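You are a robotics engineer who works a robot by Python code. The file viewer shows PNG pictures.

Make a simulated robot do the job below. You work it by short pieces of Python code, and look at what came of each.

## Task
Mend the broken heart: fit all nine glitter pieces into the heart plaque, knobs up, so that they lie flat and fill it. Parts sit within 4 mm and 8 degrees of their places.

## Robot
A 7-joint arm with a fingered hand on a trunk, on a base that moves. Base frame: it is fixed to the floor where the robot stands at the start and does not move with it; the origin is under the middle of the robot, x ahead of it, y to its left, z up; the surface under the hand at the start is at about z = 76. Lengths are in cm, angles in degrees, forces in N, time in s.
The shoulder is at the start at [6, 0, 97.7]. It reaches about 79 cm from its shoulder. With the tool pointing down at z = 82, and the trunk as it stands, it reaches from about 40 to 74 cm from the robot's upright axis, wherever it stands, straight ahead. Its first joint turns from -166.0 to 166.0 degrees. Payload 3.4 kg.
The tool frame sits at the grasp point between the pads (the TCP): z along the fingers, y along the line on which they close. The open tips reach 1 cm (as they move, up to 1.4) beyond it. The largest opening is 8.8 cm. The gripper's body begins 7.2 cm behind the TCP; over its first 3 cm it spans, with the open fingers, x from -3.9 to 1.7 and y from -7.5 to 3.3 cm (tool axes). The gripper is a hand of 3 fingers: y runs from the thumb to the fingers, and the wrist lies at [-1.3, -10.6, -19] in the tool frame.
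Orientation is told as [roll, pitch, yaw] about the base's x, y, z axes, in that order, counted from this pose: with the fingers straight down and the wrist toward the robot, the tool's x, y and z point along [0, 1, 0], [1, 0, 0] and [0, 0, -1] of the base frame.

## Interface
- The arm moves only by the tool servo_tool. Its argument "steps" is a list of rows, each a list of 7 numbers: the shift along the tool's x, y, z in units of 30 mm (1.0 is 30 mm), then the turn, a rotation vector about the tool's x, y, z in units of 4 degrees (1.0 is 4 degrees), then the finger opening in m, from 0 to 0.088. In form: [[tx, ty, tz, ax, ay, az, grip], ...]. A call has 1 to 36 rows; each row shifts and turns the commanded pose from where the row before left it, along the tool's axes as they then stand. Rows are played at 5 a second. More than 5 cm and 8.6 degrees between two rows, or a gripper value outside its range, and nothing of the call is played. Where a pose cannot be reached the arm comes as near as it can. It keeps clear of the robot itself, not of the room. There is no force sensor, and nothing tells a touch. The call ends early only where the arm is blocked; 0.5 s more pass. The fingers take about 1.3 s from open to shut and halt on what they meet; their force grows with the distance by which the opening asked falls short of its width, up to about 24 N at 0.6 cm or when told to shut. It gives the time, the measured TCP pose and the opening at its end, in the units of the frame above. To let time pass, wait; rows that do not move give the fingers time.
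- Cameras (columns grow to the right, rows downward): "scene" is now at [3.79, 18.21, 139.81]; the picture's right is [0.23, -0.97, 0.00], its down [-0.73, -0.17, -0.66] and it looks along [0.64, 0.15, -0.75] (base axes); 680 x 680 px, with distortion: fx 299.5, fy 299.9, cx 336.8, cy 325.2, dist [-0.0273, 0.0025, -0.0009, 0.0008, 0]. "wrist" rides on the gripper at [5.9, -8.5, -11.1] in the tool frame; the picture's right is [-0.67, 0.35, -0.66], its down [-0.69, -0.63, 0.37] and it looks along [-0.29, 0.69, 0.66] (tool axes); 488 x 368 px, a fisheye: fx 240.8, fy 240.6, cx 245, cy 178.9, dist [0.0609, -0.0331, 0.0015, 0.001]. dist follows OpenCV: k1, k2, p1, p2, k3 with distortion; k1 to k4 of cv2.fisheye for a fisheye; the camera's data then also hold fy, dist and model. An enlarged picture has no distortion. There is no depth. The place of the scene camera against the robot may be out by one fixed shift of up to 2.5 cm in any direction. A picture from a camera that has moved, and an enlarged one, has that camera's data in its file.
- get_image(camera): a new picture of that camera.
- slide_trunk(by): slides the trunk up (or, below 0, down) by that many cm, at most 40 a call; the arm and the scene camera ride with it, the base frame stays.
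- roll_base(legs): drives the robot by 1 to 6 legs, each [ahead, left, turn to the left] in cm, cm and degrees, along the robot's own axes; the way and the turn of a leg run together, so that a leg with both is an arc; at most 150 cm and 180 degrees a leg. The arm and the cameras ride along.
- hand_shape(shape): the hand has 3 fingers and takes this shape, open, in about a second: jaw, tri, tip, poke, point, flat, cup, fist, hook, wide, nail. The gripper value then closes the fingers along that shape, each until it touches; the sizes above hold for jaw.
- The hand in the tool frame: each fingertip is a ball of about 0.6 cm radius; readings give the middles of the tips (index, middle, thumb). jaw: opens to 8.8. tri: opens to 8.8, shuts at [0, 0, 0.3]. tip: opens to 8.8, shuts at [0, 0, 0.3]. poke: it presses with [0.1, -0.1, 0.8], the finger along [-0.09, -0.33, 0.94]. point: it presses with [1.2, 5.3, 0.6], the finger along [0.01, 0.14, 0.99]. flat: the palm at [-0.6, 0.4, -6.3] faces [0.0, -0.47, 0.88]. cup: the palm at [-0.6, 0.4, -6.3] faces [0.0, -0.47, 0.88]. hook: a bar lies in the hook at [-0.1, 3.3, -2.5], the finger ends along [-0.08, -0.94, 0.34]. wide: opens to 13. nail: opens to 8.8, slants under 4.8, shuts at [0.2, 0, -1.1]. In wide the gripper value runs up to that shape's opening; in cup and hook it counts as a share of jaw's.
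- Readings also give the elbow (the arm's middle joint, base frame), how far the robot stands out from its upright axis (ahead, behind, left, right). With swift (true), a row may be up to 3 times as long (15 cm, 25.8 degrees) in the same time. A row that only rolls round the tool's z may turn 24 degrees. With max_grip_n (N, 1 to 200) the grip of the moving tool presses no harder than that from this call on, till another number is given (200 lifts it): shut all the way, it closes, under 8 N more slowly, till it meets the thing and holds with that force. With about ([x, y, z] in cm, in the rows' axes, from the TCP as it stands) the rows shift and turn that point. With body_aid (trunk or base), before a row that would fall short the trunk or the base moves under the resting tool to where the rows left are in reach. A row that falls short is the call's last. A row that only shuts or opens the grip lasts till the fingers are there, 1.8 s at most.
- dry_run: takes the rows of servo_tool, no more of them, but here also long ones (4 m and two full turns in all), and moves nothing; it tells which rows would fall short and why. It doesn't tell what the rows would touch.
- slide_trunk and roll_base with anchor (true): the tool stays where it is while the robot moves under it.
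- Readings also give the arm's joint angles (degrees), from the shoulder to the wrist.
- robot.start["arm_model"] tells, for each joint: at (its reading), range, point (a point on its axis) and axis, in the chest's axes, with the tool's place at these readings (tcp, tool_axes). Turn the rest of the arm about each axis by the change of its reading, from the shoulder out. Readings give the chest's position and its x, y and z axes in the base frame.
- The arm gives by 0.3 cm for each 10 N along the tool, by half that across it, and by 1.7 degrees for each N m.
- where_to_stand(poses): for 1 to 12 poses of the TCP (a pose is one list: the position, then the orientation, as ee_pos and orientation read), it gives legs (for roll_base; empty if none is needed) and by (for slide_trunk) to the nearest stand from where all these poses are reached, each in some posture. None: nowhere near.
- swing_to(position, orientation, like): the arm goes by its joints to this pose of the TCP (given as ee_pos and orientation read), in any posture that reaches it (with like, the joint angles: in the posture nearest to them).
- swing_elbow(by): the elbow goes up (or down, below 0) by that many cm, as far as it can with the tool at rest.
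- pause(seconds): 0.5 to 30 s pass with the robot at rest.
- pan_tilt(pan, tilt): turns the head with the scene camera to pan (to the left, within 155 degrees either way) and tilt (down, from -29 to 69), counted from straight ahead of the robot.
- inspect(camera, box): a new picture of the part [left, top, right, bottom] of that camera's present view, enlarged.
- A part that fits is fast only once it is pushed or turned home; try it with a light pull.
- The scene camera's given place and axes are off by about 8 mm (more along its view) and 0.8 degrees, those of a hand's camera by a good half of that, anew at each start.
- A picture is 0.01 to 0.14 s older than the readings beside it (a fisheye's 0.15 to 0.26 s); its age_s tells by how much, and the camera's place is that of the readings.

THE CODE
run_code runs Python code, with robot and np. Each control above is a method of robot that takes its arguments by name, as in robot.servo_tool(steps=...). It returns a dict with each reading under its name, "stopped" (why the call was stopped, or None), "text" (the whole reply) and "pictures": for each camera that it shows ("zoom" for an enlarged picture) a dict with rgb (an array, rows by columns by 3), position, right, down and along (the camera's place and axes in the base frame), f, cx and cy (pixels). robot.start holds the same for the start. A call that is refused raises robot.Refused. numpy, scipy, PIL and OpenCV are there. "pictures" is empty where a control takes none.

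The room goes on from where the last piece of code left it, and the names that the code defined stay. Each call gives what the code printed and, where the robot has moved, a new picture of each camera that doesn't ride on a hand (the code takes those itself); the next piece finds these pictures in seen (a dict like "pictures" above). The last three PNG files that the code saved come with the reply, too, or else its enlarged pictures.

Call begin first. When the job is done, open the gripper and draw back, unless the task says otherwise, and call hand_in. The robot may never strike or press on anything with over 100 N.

Request:
begin()

```text
The code runs in /workdir/runs/start0.
t: 0.0
ee_pos: [39.59, -7.4, 106.59]
orientation: [0.0, 0.0, 0.0]
opening: 8.75
shape: jaw
fingertips: [[0.46, 4.84, 0.13], [-0.92, 4.96, 0.31], [-0.02, -5.02, 0.13]]
joint angles: [10.1, -22.1, -7.8, 113.5, 10.0, 53.4, -21.7]
elbow: [-0.43, 0.8, 122.98]
trunk travel left (down, up): [-45.0, 14.0]
robot x, y, heading: [0.14, -0.0, 0.2]
stands out: [46.0, 24.5, 25.2, 23.6]
chest position: [-0.05, 0.09, 97.76]
chest axes: [[1.0, 0.0, 0.0007], [0.0, 1.0, -0.0005], [-0.0007, 0.0005, 1.0]]
head pan, tilt: [13.3, 48.6]
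at 0 s; pictures: scene
```

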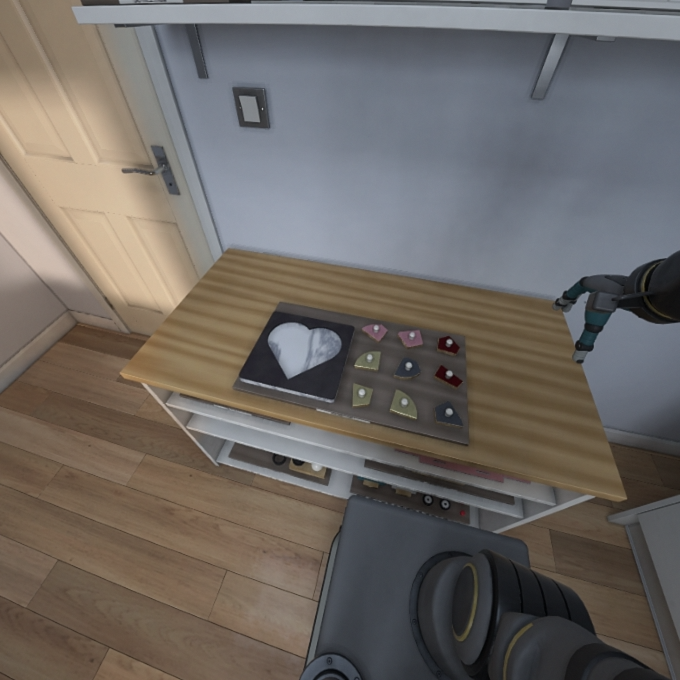

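```python
print({k:v for k,v in robot.start.items() if k not in('pictures','text')})
r=robot.inspect(camera='scene',box=[225,250,485,510])
z=r['pictures']['zoom']; print({k:v for k,v in z.items() if k!='rgb'}, z['rgb'].shape)
r=robot.inspect(camera='scene',box=[345,310,475,440])
r=robot.inspect(camera='scene',box=[232,295,362,425])
w=robot.get_image(camera='wrist')
print({k:v for k,v in w['pictures']['wrist'].items() if k!='rgb'})
print({k:v for k,v in robot.start['pictures']['scene'].items() if k!='rgb'})
```

```text
{'stopped': None, 't': 0.0, 'ee_pos': [39.59, -7.4, 106.59], 'orientation': [0.0, 0.0, 0.0], 'opening': 8.75, 'shape': 'jaw', 'fingertips': [[0.46, 4.84, 0.13], [-0.92, 4.96, 0.31], [-0.02, -5.02, 0.13]], 'joint angles': [10.1, -22.1, -7.8, 113.5, 10.0, 53.4, -21.7], 'elbow': [-0.43, 0.8, 122.98], 'trunk travel left (down, up)': [-45.0, 14.0], 'robot x, y, heading': [0.14, -0.0, 0.2], 'stands out': [46.0, 24.5, 25.2, 23.6], 'chest position': [-0.05, 0.09, 97.76], 'chest axes': [[1.0, 0.0, 0.0007], [0.0, 1.0, -0.0005], [-0.0007, 0.0005, 1.0]], 'head pan, tilt': [13.3, 48.6], 'arm_model': {'at': [10.14, -22.07, -7.8, 113.47, 9.96, 53.38, -21.73], 'range': [[-164.0, 164.0], [-84.0, 118.0], [-147.0, 147.0], [2.0, 147.0], [-164.0, 164.0], [-115.0, 115.0], [-172.0, 172.0]], 'point': [[6.06, -0.04, -15.32], [6.07, -0.04, 0.03], [3.19, 0.47, 7.27], [-0.53, 0.65, 25.44], [9.0, -2.5, 28.58], [29.16, -8.77, 27.98], [33.37, -8.77, 22.38]], 'axis': [[-0.0007, 0.0005, -1.0], [0.1761, 0.9844, 0.0003], [-0.3692, 0.0657, 0.927], [0.2982, 0.9531, 0.0512], [0.9544, -0.2971, -0.0284], [0.2958, 0.9288, 0.2231], [0.6013, 0.0004, -0.799]], 'slides': [False, False, False, False, False, False, False], 'tcp': [39.74, -7.49, 8.99], 'tool_axes': [[0.0, 1.0, 0.0005], [1.0, 0.0, -0.0007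], [-0.0007, 0.0005, -1.0]]}}
{'position': array([  3.79,  18.21, 139.81]), 'right': array([ 2.307e-01, -9.730e-01,  6.000e-04]), 'down': array([-0.7299, -0.1735, -0.6612]), 'along': array([ 0.6435,  0.1521, -0.7502]), 'f': 770.7, 'cx': 292.4, 'cy': 195.4, 'age_s': 0.033} (680, 680, 3)
{'position': array([ 31.23,  -1.44, 117.79]), 'right': array([ 0.3479, -0.67  ,  0.6558]), 'down': array([-0.6285, -0.6857, -0.3671]), 'along': array([ 0.6956, -0.2844, -0.6597]), 'f': 240.8, 'cx': 245.0, 'cy': 178.9, 'fy': 240.6, 'dist': array([ 0.0609, -0.0331,  0.0015,  0.001 ]), 'model': 'fisheye', 'age_s': 0.191}
{'position': array([  3.79,  18.21, 139.81]), 'right': array([ 2.307e-01, -9.730e-01,  6.000e-04]), 'down': array([-0.7299, -0.1735, -0.6612]), 'along': array([ 0.6435,  0.1521, -0.7502]), 'f': 299.5, 'cx': 336.8, 'cy': 325.2, 'fy': 299.9, 'dist': array([-0.0273,  0.0025, -0.0009,  0.0008,  0.    ]), 'model': 'radial', 'age_s': 0.033}
at 0 s; pictures: 002_zoom.png, 003_zoom.png, 004_zoom.png
```

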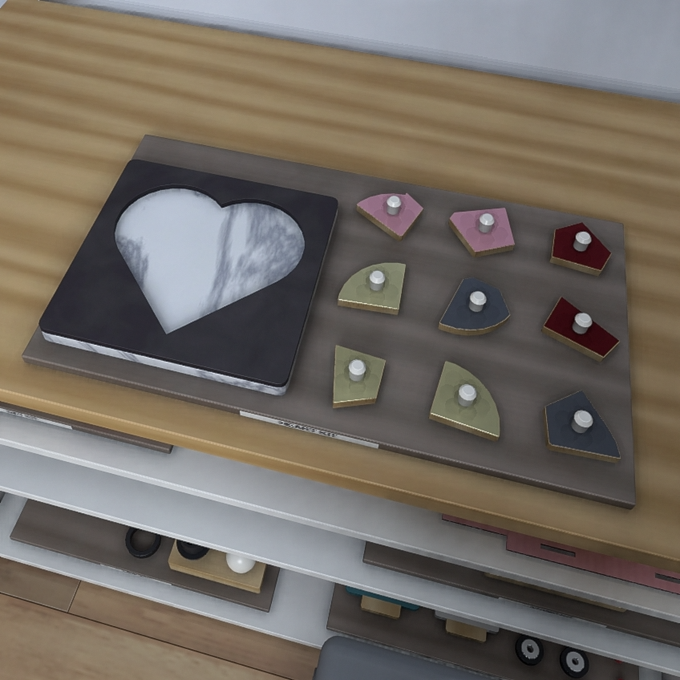

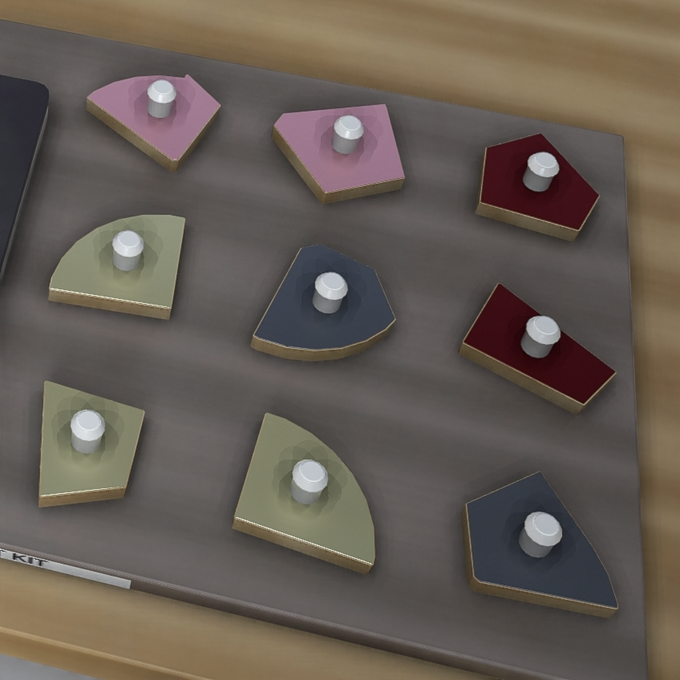

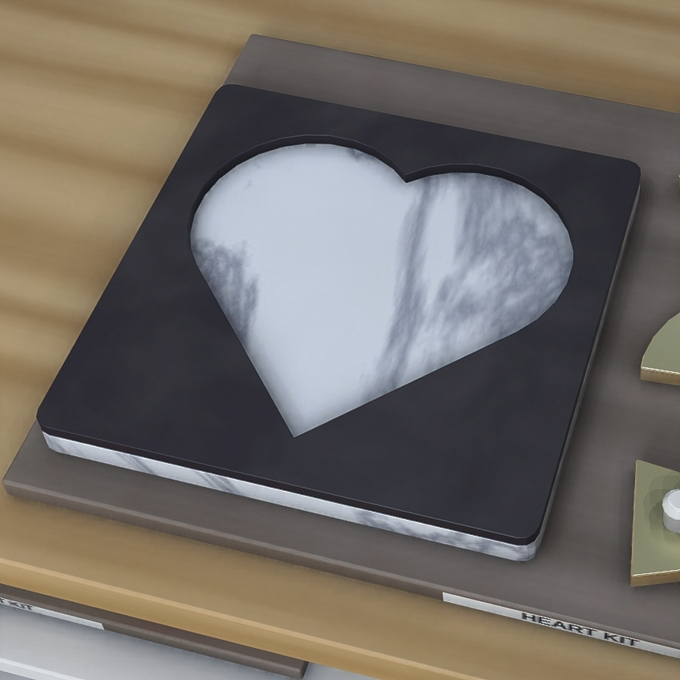

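```python
import cv2, pickle, os
from PIL import Image
from scipy.spatial.transform import Rotation as Rot
def save(img,name):
    Image.fromarray(np.ascontiguousarray(img).astype(np.uint8)).save(name)
def rays(p,uv):
    uv=np.asarray(uv,float).reshape(-1,2)
    f=p['f'];fy=p.get('fy',f)
    K=np.array([[f,0,p['cx']],[0,fy,p['cy']],[0,0,1]])
    m=p.get('model')
    if m=='fisheye': n=cv2.fisheye.undistortPoints(uv.reshape(-1,1,2),K,np.array(p['dist'],float)).reshape(-1,2)
    elif m=='radial': n=cv2.undistortPoints(uv.reshape(-1,1,2),K,np.array(p['dist'],float)).reshape(-1,2)
    else: n=np.c_[(uv[:,0]-p['cx'])/f,(uv[:,1]-p['cy'])/fy]
    return n[:,:1]*p['right']+n[:,1:]*p['down']+p['along']
def onz(p,uv,z):
    d=rays(p,uv); t=(z-p['position'][2])/d[:,2]
    return p['position']+d*t[:,None]
def proj(p,X):
    X=np.asarray(X,float).reshape(-1,3)-p['position']
    c=np.c_[X@p['right'],X@p['down'],X@p['along']]
    f=p['f'];fy=p.get('fy',f); m=p.get('model')
    if m=='fisheye':
        r=np.hypot(c[:,0],c[:,1]); th=np.arctan2(r,c[:,2]); k=p['dist']
        td=th*(1+k[0]*th**2+k[1]*th**4+k[2]*th**6+k[3]*th**8)
        s=td/np.maximum(r,1e-9)
        return np.c_[p['cx']+f*c[:,0]*s,p['cy']+fy*c[:,1]*s]
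    x=c[:,0]/c[:,2];y=c[:,1]/c[:,2]
    if m=='radial':
        k1,k2,p1,p2,k3=p['dist']; r2=x*x+y*y; g=1+k1*r2+k2*r2*r2+k3*r2**3
        x,y=x*g+2*p1*x*y+p2*(r2+2*x*x), y*g+p1*(r2+2*y*y)+2*p2*x*y
    return np.c_[p['cx']+f*x,p['cy']+fy*y]
def ortho(p,z,x0,x1,y0,y1,s):
    # picture: up=+x, left=+y ; s px per cm
    H=int((x1-x0)*s);W=int((y1-y0)*s)
    vv,uu=np.mgrid[0:H,0:W]
    X=np.stack([x1-vv/s,y1-uu/s,np.full(vv.shape,z)],-1).reshape(-1,3)
    uv=proj(p,X).reshape(H,W,2).astype(np.float32)
    return cv2.remap(p['rgb'],uv[...,0],uv[...,1],cv2.INTER_CUBIC)
print(onz(z,[[145,135],[623,225],[635,500],[24,355],[394,203],[583,420],[167,333],[222,207]],77))
save(w['pictures']['wrist']['rgb'],'w.png')
save(ortho(z,78,28,70,-15,45,16),'o.png')
```

```text
[[62.83081616 49.84339444 77.        ]
 [61.6657766  -3.82002526 77.        ]
 [32.21059799 -3.46670477 77.        ]
 [32.95394651 50.41884984 77.        ]
 [59.13509733 20.04623695 77.        ]
 [38.28973667  0.53021433 77.        ]
 [38.19489875 38.42264149 77.        ]
 [54.30861446 37.90448855 77.        ]]
at 0 s; pictures: w.png, o.png
```

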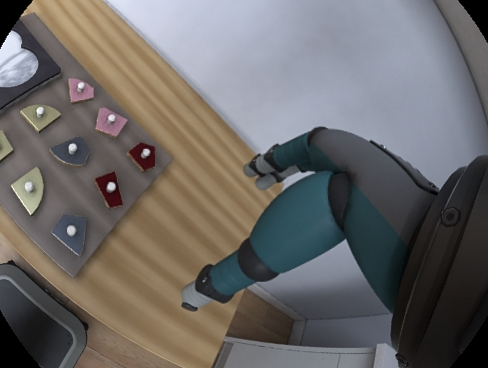

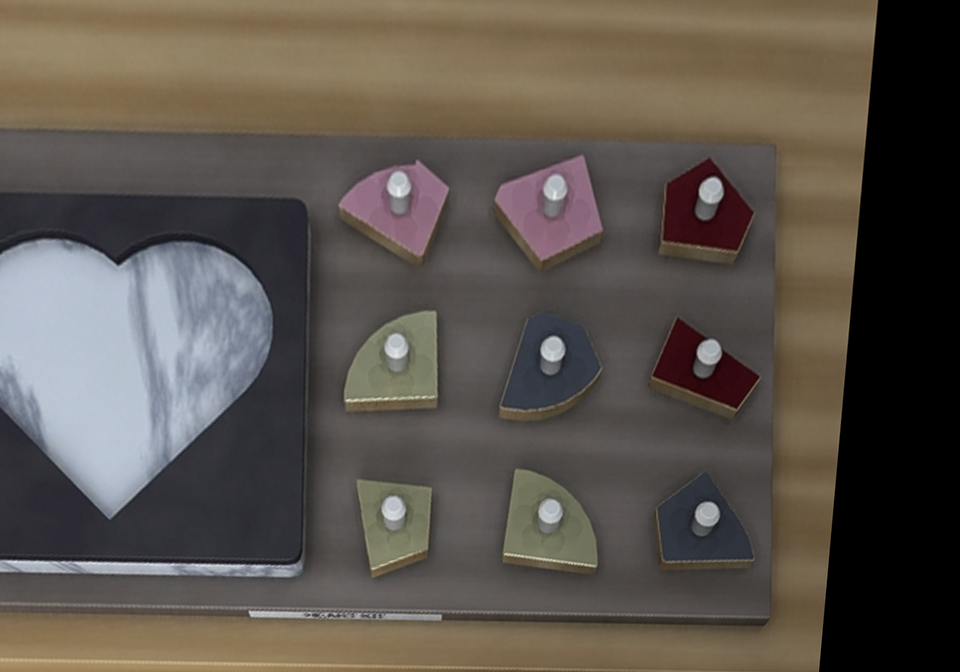

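```python
ims=[]
for pan in (80,150,-150,-80):
    r=robot.pan_tilt(pan=pan,tilt=55)
    ims.append(r['pictures']['scene']['rgb'] if 'scene' in r['pictures'] else robot.get_image(camera='scene')['pictures']['scene']['rgb'])
save(np.vstack([np.hstack(ims[:2]),np.hstack(ims[2:])]),'around.png')
r=robot.pan_tilt(pan=13.3,tilt=48.6)
for yaw in (-120,-90,-45,0,45,90,120):
    poses=[[x,y,80,0,0,yaw] for x,y in [(37,0),(37,20),(57,0),(57,20),(41,38),(52,44),(52,31)]]
    print(yaw, robot.where_to_stand(poses=poses)['text'])
```

```text
-120 legs: None
by: None
-90 legs: [[0.0, 30.0, 0.0]]
by: 0.0
-45 legs: [[0.0, 22.5, 0.0]]
by: 10.0
0 legs: [[0.0, 15.0, 0.0]]
by: -10.0
45 legs: [[0.0, 7.5, 0.0]]
by: 0.0
90 legs: [[7.5, 0.0, 0.0], [0.0, 0.0, 90.0]]
by: 0.0
120 legs: None
by: None
at 12 s; pictures: scene, around.png
```

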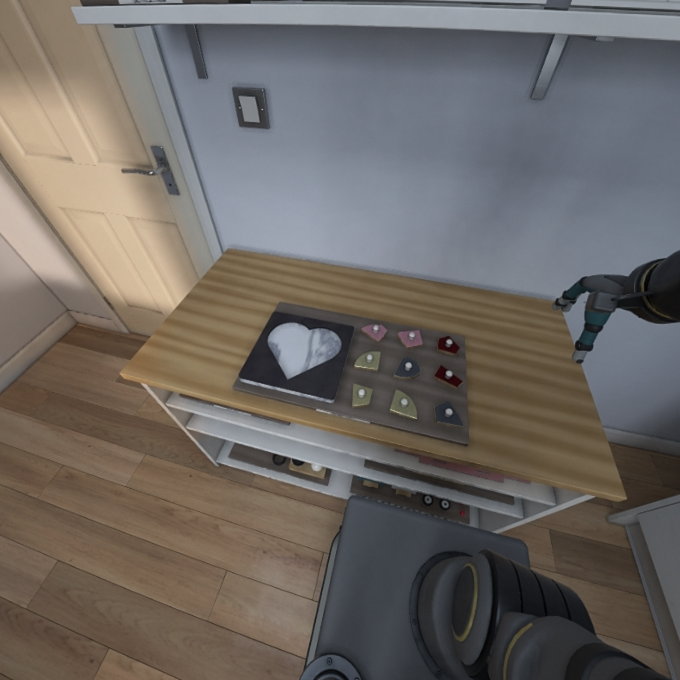

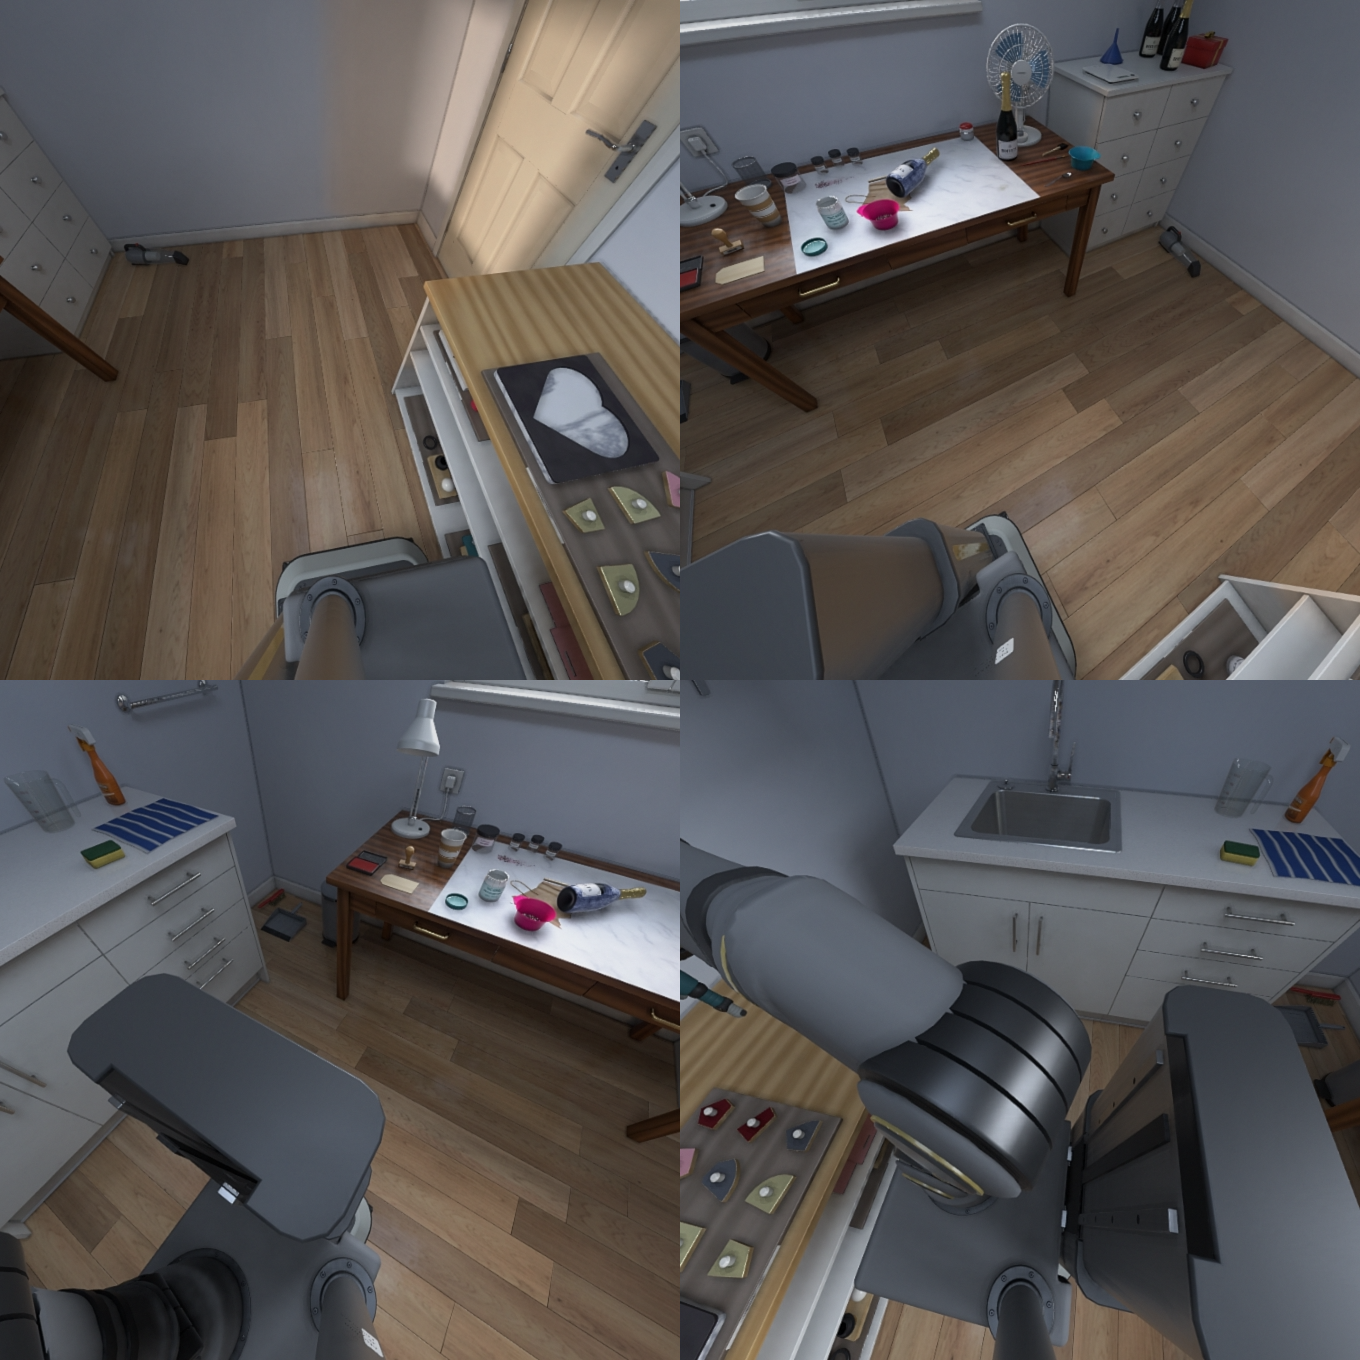

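```python
PC={'A':(57,20),'B':(57,10.5),'C':(57,0.8),'D':(47.5,20.2),'E':(47.3,10.5),'F':(47.3,1),'G':(37.5,20.3),'H':(37.3,10.6),'I':(37.2,1)}
def zoom_at(cam,X,size,p=None):
    if p is None: p=robot.get_image(camera=cam)['pictures'][cam]
    u,v=proj(p,X)[0]; Hh,Ww=p['rgb'].shape[:2]
    l=int(round(min(max(u-size/2,0),Ww-size)));t=int(round(min(max(v-size/2,0),Hh-size)))
    return robot.inspect(camera=cam,box=[l,t,l+size,t+size])['pictures']['zoom']
S0={}
p=robot.get_image(camera='scene')['pictures']['scene']
for k,X,sz in [('L',(47,38,78),116),('P',(47,10.5,78),130)]:
    S0[k]=zoom_at('scene',X,sz,p)
AM=robot.start['arm_model']
R0=np.array([[0,1,0],[1,0,0],[0,0,-1.]]).T
def RR(o): return Rot.from_euler('xyz',o,degrees=True).as_matrix()@R0
def OO(R): return Rot.from_matrix(R@R0.T).as_euler('xyz',degrees=True)
def fk(q):
    R=np.eye(3);t=np.zeros(3)
    for i in range(7):
        a=np.array(AM['axis'][i]);a=a/np.linalg.norm(a);pt=np.array(AM['point'][i])
        Ri=Rot.from_rotvec(a*np.radians(q[i]-AM['at'][i])).as_matrix()
        t=t+R@(pt-Ri@pt);R=R@Ri
    return R@np.array(AM['tcp'])+t, R@np.array(AM['tool_axes']).T
print(fk(AM['at']))
from scipy.optimize import least_squares
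rng_=np.array(AM['range'])
def ik(P,R,q0):
    def f(q):
        p,Rq=fk(q); return np.r_[p-P,20*Rot.from_matrix(Rq@R.T).as_rotvec(),0.001*(q-q0)]
    s=least_squares(f,np.clip(q0,rng_[:,0]+3.1,rng_[:,1]-3.1),bounds=(rng_[:,0]+3,rng_[:,1]-3),max_nfev=40)
    return s.x,np.linalg.norm(s.fun[:6])
import time;t0=time.time()
for d in (42,50,58,66):
  out=[]
  for sgn in (-1,1):
    q=np.array(AM['at']);last=0
    for yaw in range(0,181,15):
        q,e=ik(np.array([d,0,80-97.76]),RR([0,0,sgn*yaw]),q)
        if e>0.1:break
        last=sgn*yaw;ql=q
    out.append((last,np.round(ql)))
  print(d,out)
print(time.time()-t0)
```

```text
(array([39.74, -7.49,  8.99]), array([[ 0.e+00,  1.e+00, -7.e-04],
       [ 1.e+00,  0.e+00,  5.e-04],
       [ 5.e-04, -7.e-04, -1.e+00]]))
42 [(-180, array([ 24.,  47.,  36.,  86., 161., -92.,  17.])), (180, array([  44.,   74.,   77.,   86.,  -50.,  108., -140.]))]
50 [(-180, array([-23.,  71., -54.,  51.,  41., 112., 163.])), (180, array([  21.,   71.,   54.,   51.,  -39.,  111., -160.]))]
58 [(-120, array([-24.,  81., -62.,  29.,  28., 102., 116.])), (105, array([  21.,   75.,   39.,   32.,   -3.,   91., -109.]))]
66 [(-75, array([-23.,  78., -50.,  31.,  12.,  74.,  82.])), (60, array([ 18.,  72.,  25.,  34.,  12.,  64., -76.]))]
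5.730517387390137
at 12 s; pictures: 024_zoom.png, 025_zoom.png
```

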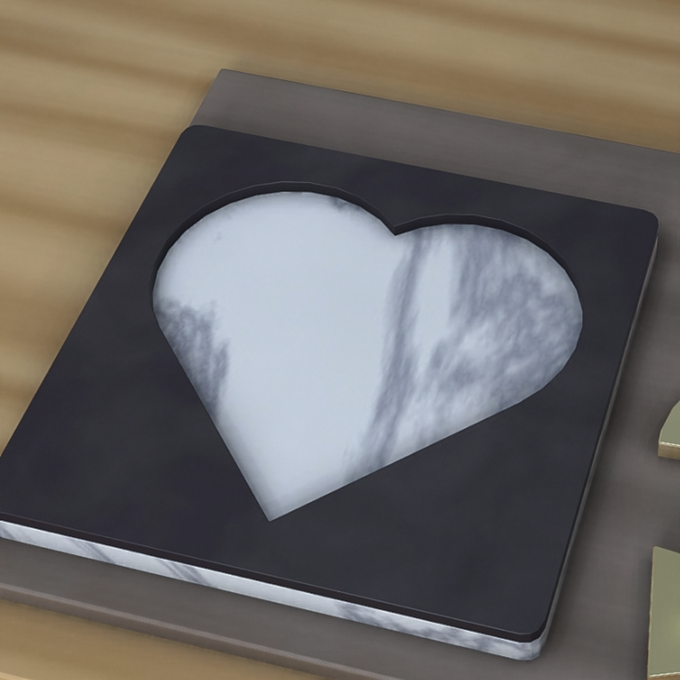

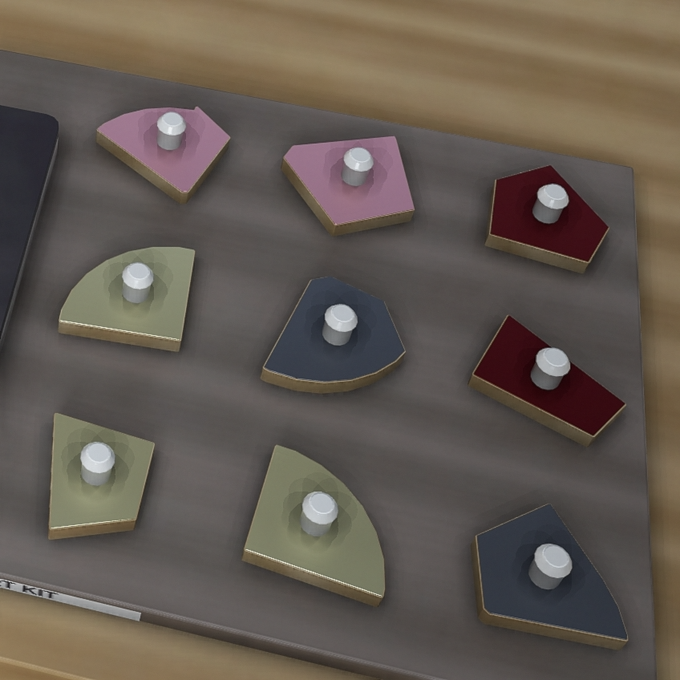

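```python
r=robot.roll_base(legs=[[-2,0,0],[0,20,0]])
print(r['text'])
r=robot.pan_tilt(pan=-12,tilt=52)
print(r['text'])
```

```text
t: 14.2
ee_pos: [37.62, 13.13, 106.64]
orientation: [-0.1, -0.1, 0.1]
opening: 8.76
shape: jaw
fingertips: [[0.46, 4.84, 0.13], [-0.92, 4.96, 0.31], [-0.02, -5.02, 0.13]]
joint angles: [10.1, -22.1, -7.8, 113.5, 9.9, 53.3, -21.7]
elbow: [-2.5, 20.76, 123.16]
trunk travel left (down, up): [-45.0, 14.0]
robot x, y, heading: [-1.87, 20.23, 0.1]
stands out: [46.0, 25.4, 25.2, 25.0]
chest position: [-1.97, 20.42, 97.73]
chest axes: [[1.0, 0.0022, 0.0007], [-0.0022, 1.0, -0.0006], [-0.0007, 0.0006, 1.0]]
head pan, tilt: [13.3, 48.6]
t: 15.5
ee_pos: [37.62, 13.09, 106.63]
orientation: [0.0, -0.1, 0.1]
opening: 8.76
shape: jaw
fingertips: [[0.46, 4.84, 0.13], [-0.92, 4.96, 0.31], [-0.02, -5.02, 0.13]]
joint angles: [10.1, -22.0, -7.8, 113.5, 10.0, 53.3, -21.8]
elbow: [-2.5, 20.76, 123.16]
trunk travel left (down, up): [-45.0, 14.0]
robot x, y, heading: [-1.88, 20.21, 0.1]
stands out: [46.0, 25.4, 24.9, 24.9]
chest position: [-1.98, 20.38, 97.73]
chest axes: [[1.0, 0.0023, 0.0007], [-0.0023, 1.0, -0.0004], [-0.0007, 0.0004, 1.0]]
head pan, tilt: [-12.1, 52.0]
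at 16 s; pictures: scene
```

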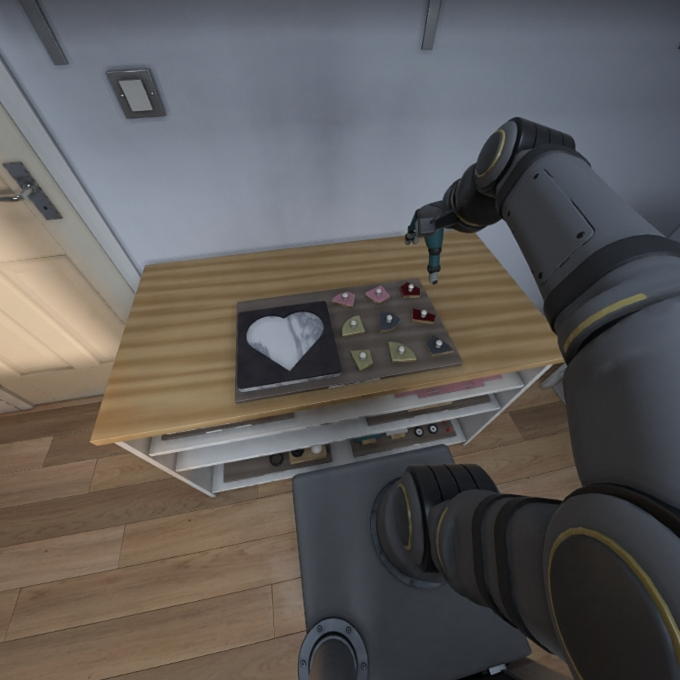

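```python
S1={}
p=robot.get_image(camera='scene')['pictures']['scene']
for k,X,sz in [('L',(47,38,78),116),('P',(47,10.5,78),136)]:
    S1[k]=zoom_at('scene',X,sz,p)
ST={'P':np.array(r['ee_pos']),'R':RR(r['orientation']),'g':0.088,'r':r}
def upd(r):
    ST['r']=r; ST['P']=np.array(r['ee_pos'],float); ST['R']=RR(r['orientation'])
def rows_for(P0,Ra,P1,Rb,g,step,astep):
    rv=Rot.from_matrix(Ra.T@Rb).as_rotvec()
    n=int(max(1,np.ceil(np.linalg.norm(P1-P0)/step),np.ceil(np.degrees(np.linalg.norm(rv))/astep)))
    rows=[];R=Ra.copy()
    for i in range(n):
        d=R.T@((P1-P0)/n)
        rows.append([*(d/3),*(np.degrees(rv/n)/4),g])
        R=R@Rot.from_rotvec(rv/n).as_matrix()
    return [[float(x) for x in r_] for r_ in rows]
def move(P,o,g=None,step=2.5,astep=6,dry=False,**kw):
    if g is None:g=ST['g']
    R=RR(o) if np.ndim(o)==1 else o
    rows=rows_for(ST['P'],ST['R'],np.array(P,float),R,g,step,astep)
    if dry: return robot.dry_run(steps=rows[:36])['text']
    for i in range(0,len(rows),36):
        r=robot.servo_tool(steps=rows[i:i+36],**kw)
        if r['stopped']: print('STOP',r['stopped']);break
    ST['g']=g;upd(r);return r
def brief(r=None):
    r=r or ST['r'];print(r['t'],r['ee_pos'],r['orientation'],r['opening'],r['joint angles'],r['stopped'])
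CAMT=np.array([5.9,-8.5,-11.1]);CAMA=np.array([-0.29,0.69,0.66])
def view_pose(X,dist,o):
    R=RR(o); cam=np.array(X)-dist*(R@CAMA); return cam-R@CAMT
o=[12,30,0];P=view_pose((47,10.5,78),30,o);print(P,RR(o)@CAMA)
print(move(P,o,dry=True))
```

```text
[40.9805085  11.42998157 91.97393489] [ 0.24462163 -0.14644109 -0.95630292]
every row is in reach
fingertips at the last pose, as now bent (base frame): [[45.2, 11.9, 89.5], [45.1, 10.5, 89.1], [36.6, 11.4, 94.4]]
at 16 s; pictures: scene, 030_zoom.png, 031_zoom.png
```

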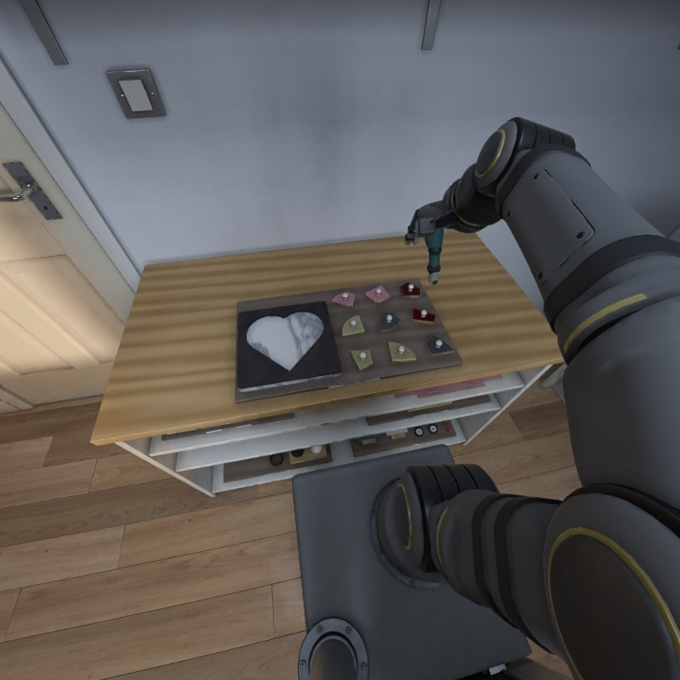

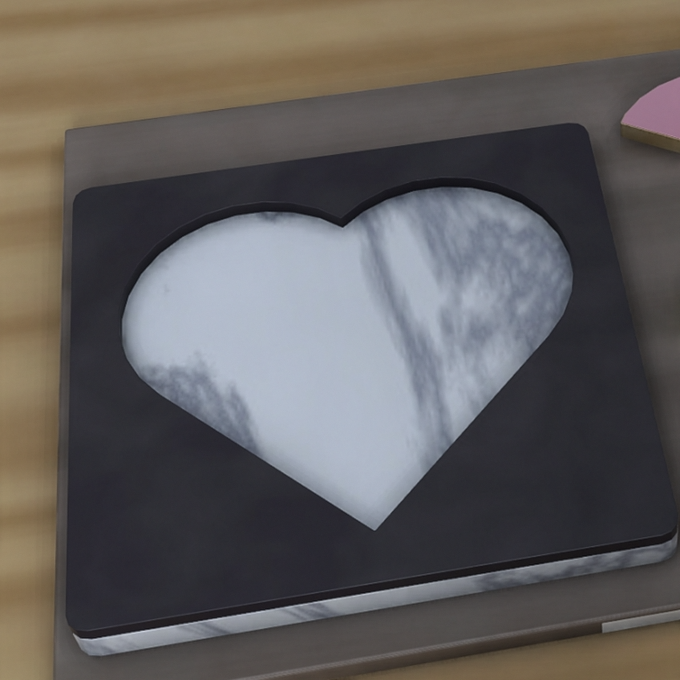

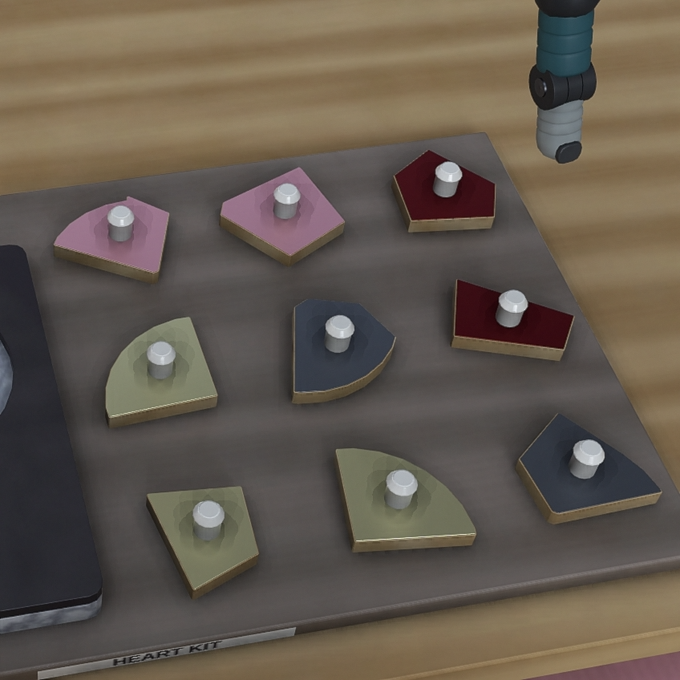

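```python
r=move(P,o);brief()
def grab(targets=(),size=None):
    r=robot.get_image(camera='wrist');p=r['pictures']['wrist']
    d={'p':p,'z':[],'P':ST['P'].copy(),'R':ST['R'].copy(),'r':{k:v for k,v in r.items() if k not in('pictures',)}}
    for X,sz in targets: d['z'].append(zoom_at('wrist',X,sz,p))
    return d
V0=grab([((47,10.5,78),260),((47,10.5,78),90)])
print(V0['r'])
for zz in V0['z']: print({k:v for k,v in zz.items() if k!='rgb'},zz['rgb'].shape)
save(V0['p']['rgb'],'w.png');save(V0['z'][0]['rgb'],'z0.png');save(V0['z'][1]['rgb'],'z1.png')
```

```text
18.0 [40.89, 11.34, 92.06] [11.8, 30.1, 0.1] 8.76 [11.5, 14.5, -11.0, 98.6, 15.8, 64.7, -22.0] None
{'stopped': None, 'text': 'taken', 'taken': ''}
{'position': array([ 39.78,  14.83, 106.59]), 'right': array([ 0.5555, -0.7894,  0.2613]), 'down': array([-0.794 , -0.5969, -0.1152]), 'along': array([ 0.2468, -0.1434, -0.9584]), 'f': 372.9, 'cx': 243.8, 'cy': 241.2, 'age_s': 0.201} (488, 488, 3)
{'position': array([ 39.78,  14.83, 106.59]), 'right': array([ 0.5555, -0.7894,  0.2613]), 'down': array([-0.794 , -0.5969, -0.1152]), 'along': array([ 0.2468, -0.1434, -0.9584]), 'f': 1278.8, 'cx': 243.8, 'cy': 237.8, 'age_s': 0.201} (488, 488, 3)
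at 18 s; pictures: scene, w.png, z0.png, z1.png
```

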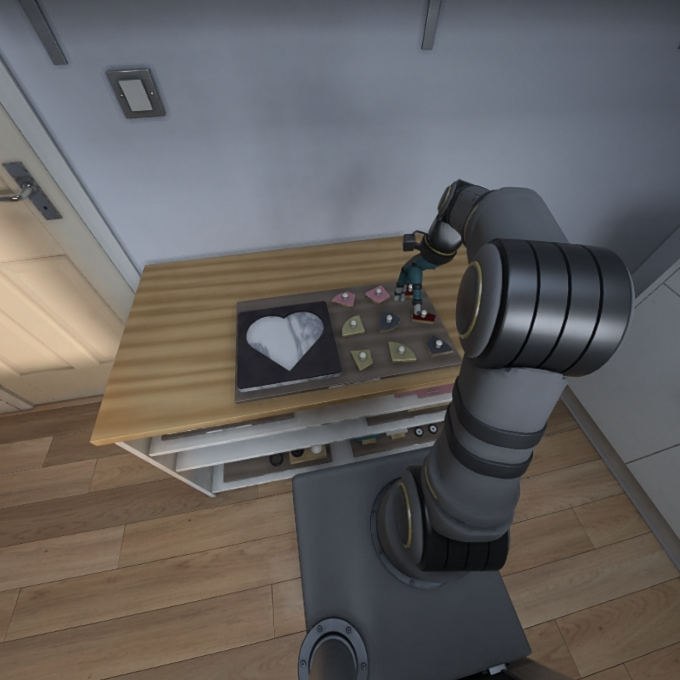

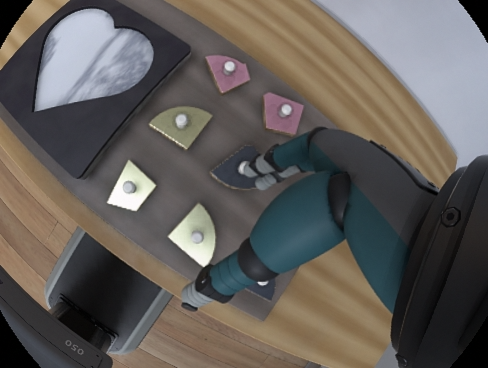

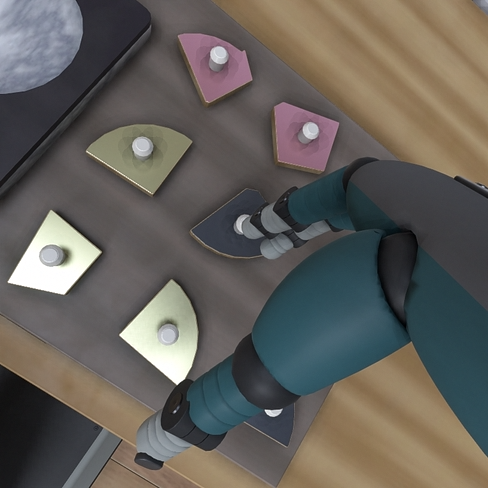

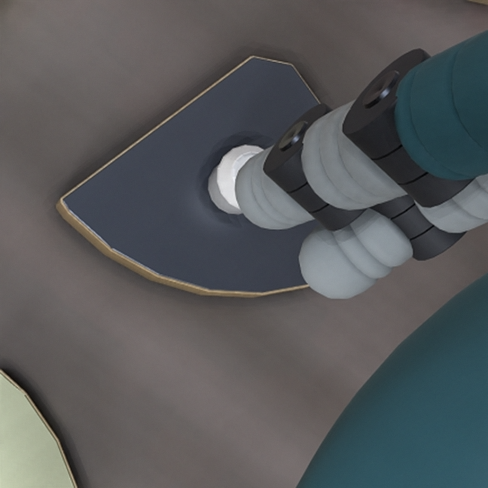

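```python
VD=np.array([0.02,0.42,0.907])
def view_pose2(X,dist,o):
    R=RR(o); cam=np.array(X)-dist*(R@VD); return cam-R@CAMT
HP={'Lt':(39.5,38.3),'Ln':(53.5,38),'Ll':(52,44.5),'Lr':(52,31.5),'Lml':(45,43.5),'Lmr':(45,33)}
def visible(p,X):
    u,v=proj(p,X)[0]
    if not(25<u<463 and 25<v<343):return False
    if np.dot(np.array(X)-p['position'],p['along'])<0.72*np.linalg.norm(np.array(X)-p['position']):return False
    if u>235 and v>115: return False
    if u>160 and v>250: return False
    return True
def grab_all(names=None,rad=5.2):
    p=robot.get_image(camera='wrist')['pictures']['wrist']
    d={'p':p,'z':{},'P':ST['P'].copy(),'R':ST['R'].copy(),'q':ST['r']['joint angles']}
    for k,xy in {**PC,**HP}.items():
        if names is not None and k not in names: continue
        X=(*xy,78.3)
        if visible(p,X):
            dist=np.linalg.norm(np.array(X)-p['position'])
            if dist>42: continue
            sz=int(max(82,2*rad/dist*241))
            d['z'][k]=zoom_at('wrist',X,sz,p)
    return d
VIEWS=[grab_all()]
plan=[((47,8,78),27,[0,0,0]),((47,6,78),26,[0,0,-45]),((47,12,78),26,[0,0,45]),((47,17,78),25,[0,10,0]),((47,37,78),25,[0,0,50]),((47,38,78),24,[0,0,0]),((47,38,78),24,[0,0,-50]),((47,36,78),26,[12,20,0])]
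for X,d,o in plan:
    P=view_pose2(X,d,o); print(np.round(P,1),o)
```

```text
[44.2  1.6 91.4] [0, 0, 0]
[40.7  3.2 90.5] [0, 0, -45]
[49.8  5.7 90.5] [0, 0, 45]
[47.  10.6 89.7] [0, 10, 0]
[50.6 31.4 89.6] [0, 0, 50]
[45.4 31.6 88.7] [0, 0, 0]
[41.1 35.1 88.7] [0, 0, -50]
[48.4 27.1 89. ] [12, 20, 0]
at 18 s; pictures: 043_zoom.png, 044_zoom.png, 045_zoom.png
```

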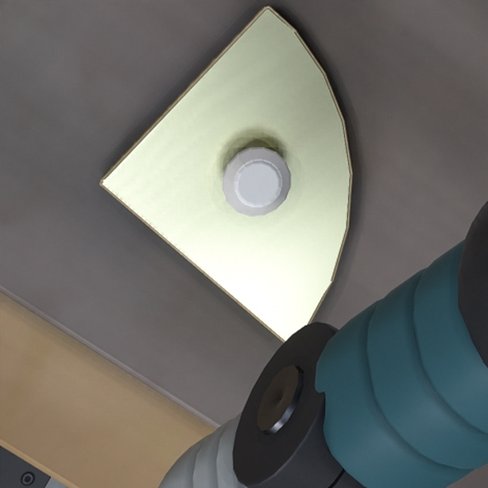

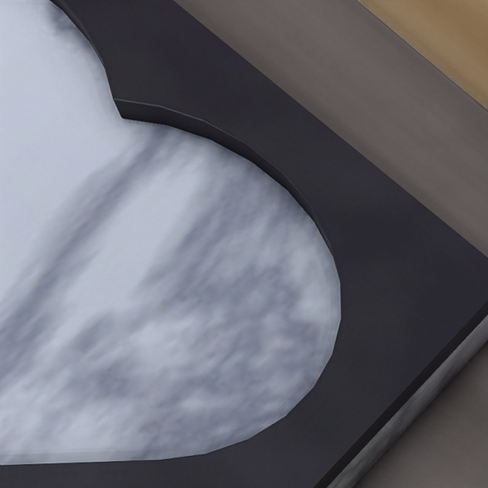

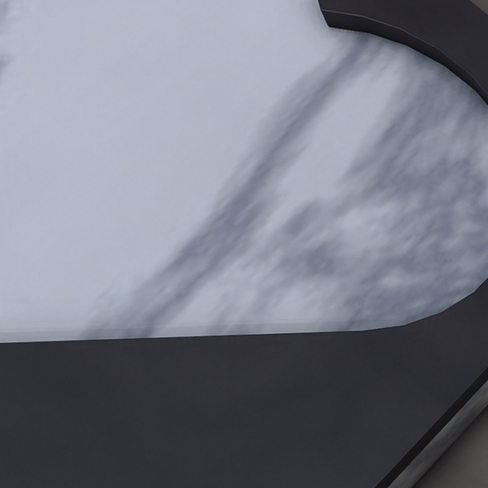

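```python
for X,d,o in plan:
    P=view_pose2(X,d,o)
    t=move(P,o,dry=True)
    if not t.startswith('every'): print(t); continue
    r=move(P,o); r=robot.pause(seconds=0.5);upd(r);brief()
    VIEWS.append(grab_all()); print(np.round(P,2),list(VIEWS[-1]['z']))
ims=[v['p']['rgb'] for v in VIEWS]
while len(ims)%3: ims.append(ims[0]*0)
save(np.vstack([np.hstack(ims[i:i+3]) for i in range(0,len(ims),3)]),'w.png')
```

```text
20.4 [44.22, 1.58, 91.31] [0.1, -0.2, -0.1] 8.76 [24.0, 8.7, -10.9, 111.7, 40.4, 34.4, -62.7] None
[44.16  1.56 91.39] ['A', 'B', 'C', 'E', 'F', 'I']
23.0 [40.93, 3.2, 90.53] [0.2, 0.1, -44.9] 8.76 [11.0, -1.6, -9.7, 125.0, -34.3, 26.2, 51.3] None
[40.75  3.17 90.48] ['B', 'C', 'E', 'F']
27.0 [49.81, 5.62, 90.55] [-0.3, 0.3, 44.8] 8.76 [28.9, 29.0, -2.4, 84.5, 41.8, 63.1, -94.0] None
[49.83  5.75 90.48] ['A', 'B', 'D', 'E', 'F', 'Lr', 'Lmr']
29.5 [46.88, 10.71, 89.63] [0.0, 9.9, 0.0] 8.76 [5.7, 12.1, -12.7, 107.5, 18.0, 36.0, -29.6] None
[47.04 10.6  89.75] ['A', 'B', 'D', 'E', 'H']
32.5 [50.48, 31.17, 89.77] [0.4, 0.2, 49.7] 8.76 [4.7, 20.1, 8.3, 99.3, 37.7, 40.8, -71.8] None
[50.62 31.35 89.58] ['Ln', 'Ll', 'Lr', 'Lml', 'Lmr']
35.2 [45.67, 31.67, 88.58] [0.2, -0.2, 0.2] 8.76 [-33.2, 4.9, -16.3, 121.7, -27.0, 19.6, 40.4] None
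[45.42 31.62 88.67] ['Lt', 'Ln', 'Ll', 'Lr', 'Lml', 'Lmr']
38.0 [40.87, 35.2, 88.74] [-0.2, -0.3, -49.8] 8.76 [-49.6, 12.9, -13.7, 111.8, -40.3, 60.2, 108.2] None
[41.1  35.11 88.67] ['Lt', 'Ln', 'Lr', 'Lml', 'Lmr']
40.8 [48.56, 27.09, 89.09] [12.7, 19.9, 0.0] 8.76 [-7.4, 19.3, -6.8, 98.5, 16.8, 45.5, -2.5] None
[48.45 27.13 89.05] ['Lt', 'Ln', 'Ll', 'Lr', 'Lml', 'Lmr']
at 41 s; pictures: scene, w.png
```

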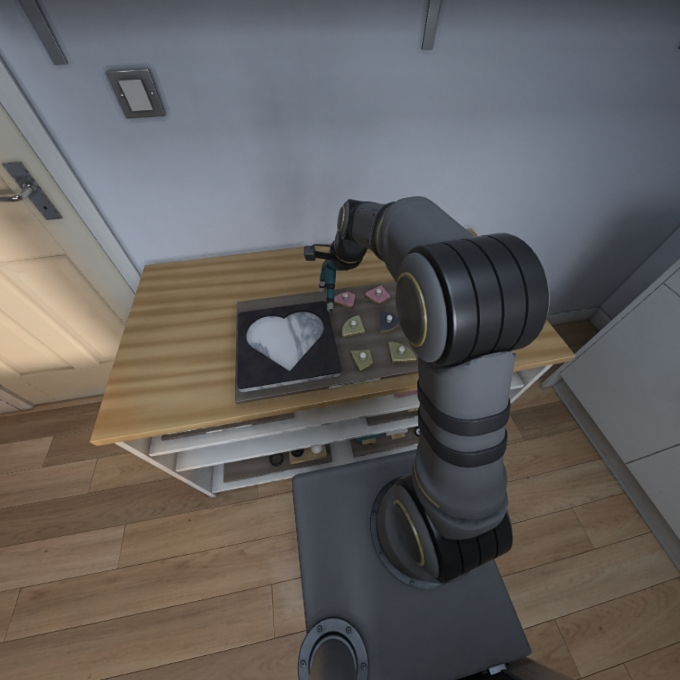

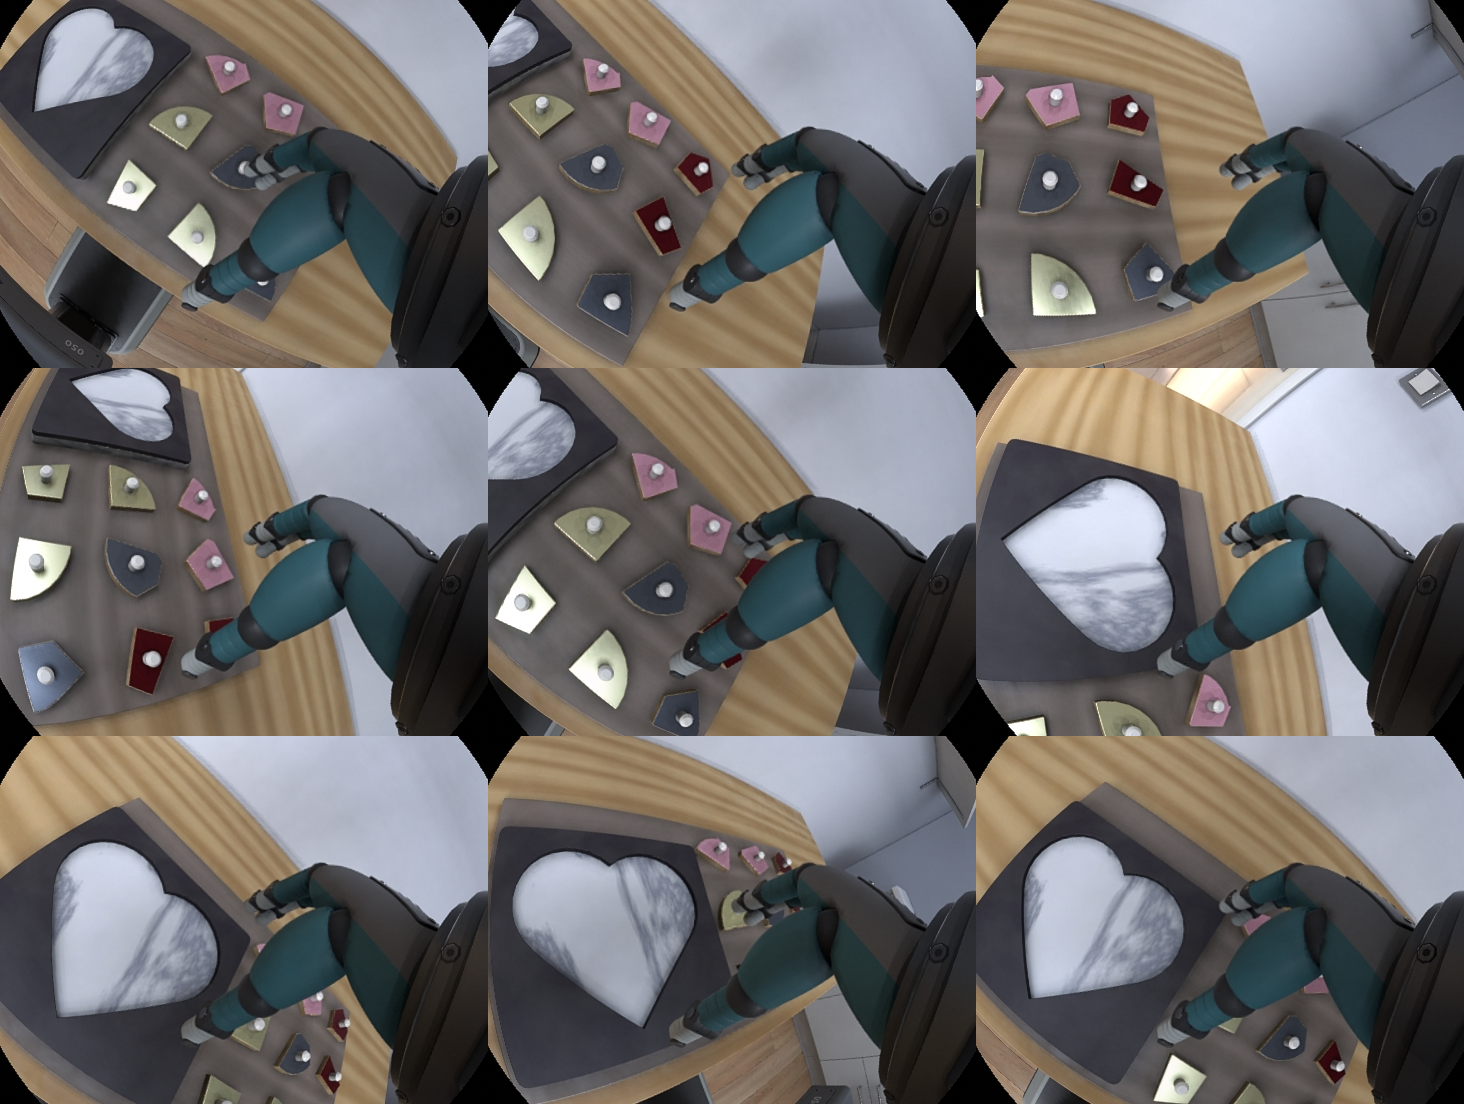

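```python
plan2=[((44,22,78),25,[0,5,20]),((40,14,78),24,[0,10,30]),((40,3,78),24,[0,10,40]),((53,4,78),24,[5,15,-20])]
for X,d,o in plan2:
    P=view_pose2(X,d,o)
    t=move(P,o,dry=True)
    if not t.startswith('every'): print(t); continue
    r=move(P,o); r=robot.pause(seconds=0.5);upd(r);brief()
    VIEWS.append(grab_all()); print(np.round(P,2),list(VIEWS[-1]['z']))
pickle.dump((VIEWS,S0,S1),open('views.pkl','wb'))
def sheet(keys,z,s=25,half=5,fn='o.png'):
    rows=[]
    for k in keys:
        x,y=PC[k];row=[]
        for i,v in enumerate(VIEWS):
            if k in v['z']:
                im=ortho(v['z'][k],z,x-half,x+half,y-half,y+half,s).copy()
                cv2.putText(im,f'{k}{i}',(3,15),0,0.5,(255,255,0),1);row.append(im)
        row=row[:7]
        while len(row)<7: row.append(row[0]*0)
        rows.append(np.hstack(row))
    save(np.vstack(rows),fn)
sheet('ABCDE',78,s=22);sheet('FGHI',78,s=22,fn='o2.png')
```

```text
42.8 [45.26, 15.51, 89.62] [-0.2, 4.9, 20.0] 8.76 [10.4, 6.8, -5.0, 115.5, 32.8, 35.1, -58.6] None
[45.26 15.65 89.71] ['A', 'D', 'G', 'H', 'Ln', 'Lr', 'Lmr']
44.4 [43.65, 8.84, 88.87] [-0.1, 10.3, 29.8] 8.76 [18.0, 13.3, -8.2, 106.9, 32.1, 48.6, -74.7] None
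[43.45  8.62 88.78] ['D', 'E', 'G', 'H', 'I', 'Lr', 'Lmr']
46.5 [44.23, -1.82, 88.76] [0.1, 10.3, 40.1] 8.76 [28.6, 29.3, -12.5, 85.2, 35.9, 65.5, -94.3] None
[44.33 -1.7  88.78] ['A', 'D', 'E', 'F', 'H', 'I']
49.8 [51.51, -3.11, 88.27] [5.0, 15.0, -19.5] 8.76 [13.1, 38.3, -26.7, 74.9, 31.8, 52.3, -25.6] None
[51.52 -3.22 88.14] ['B', 'C', 'F']
at 50 s; pictures: scene, o.png, o2.png
```

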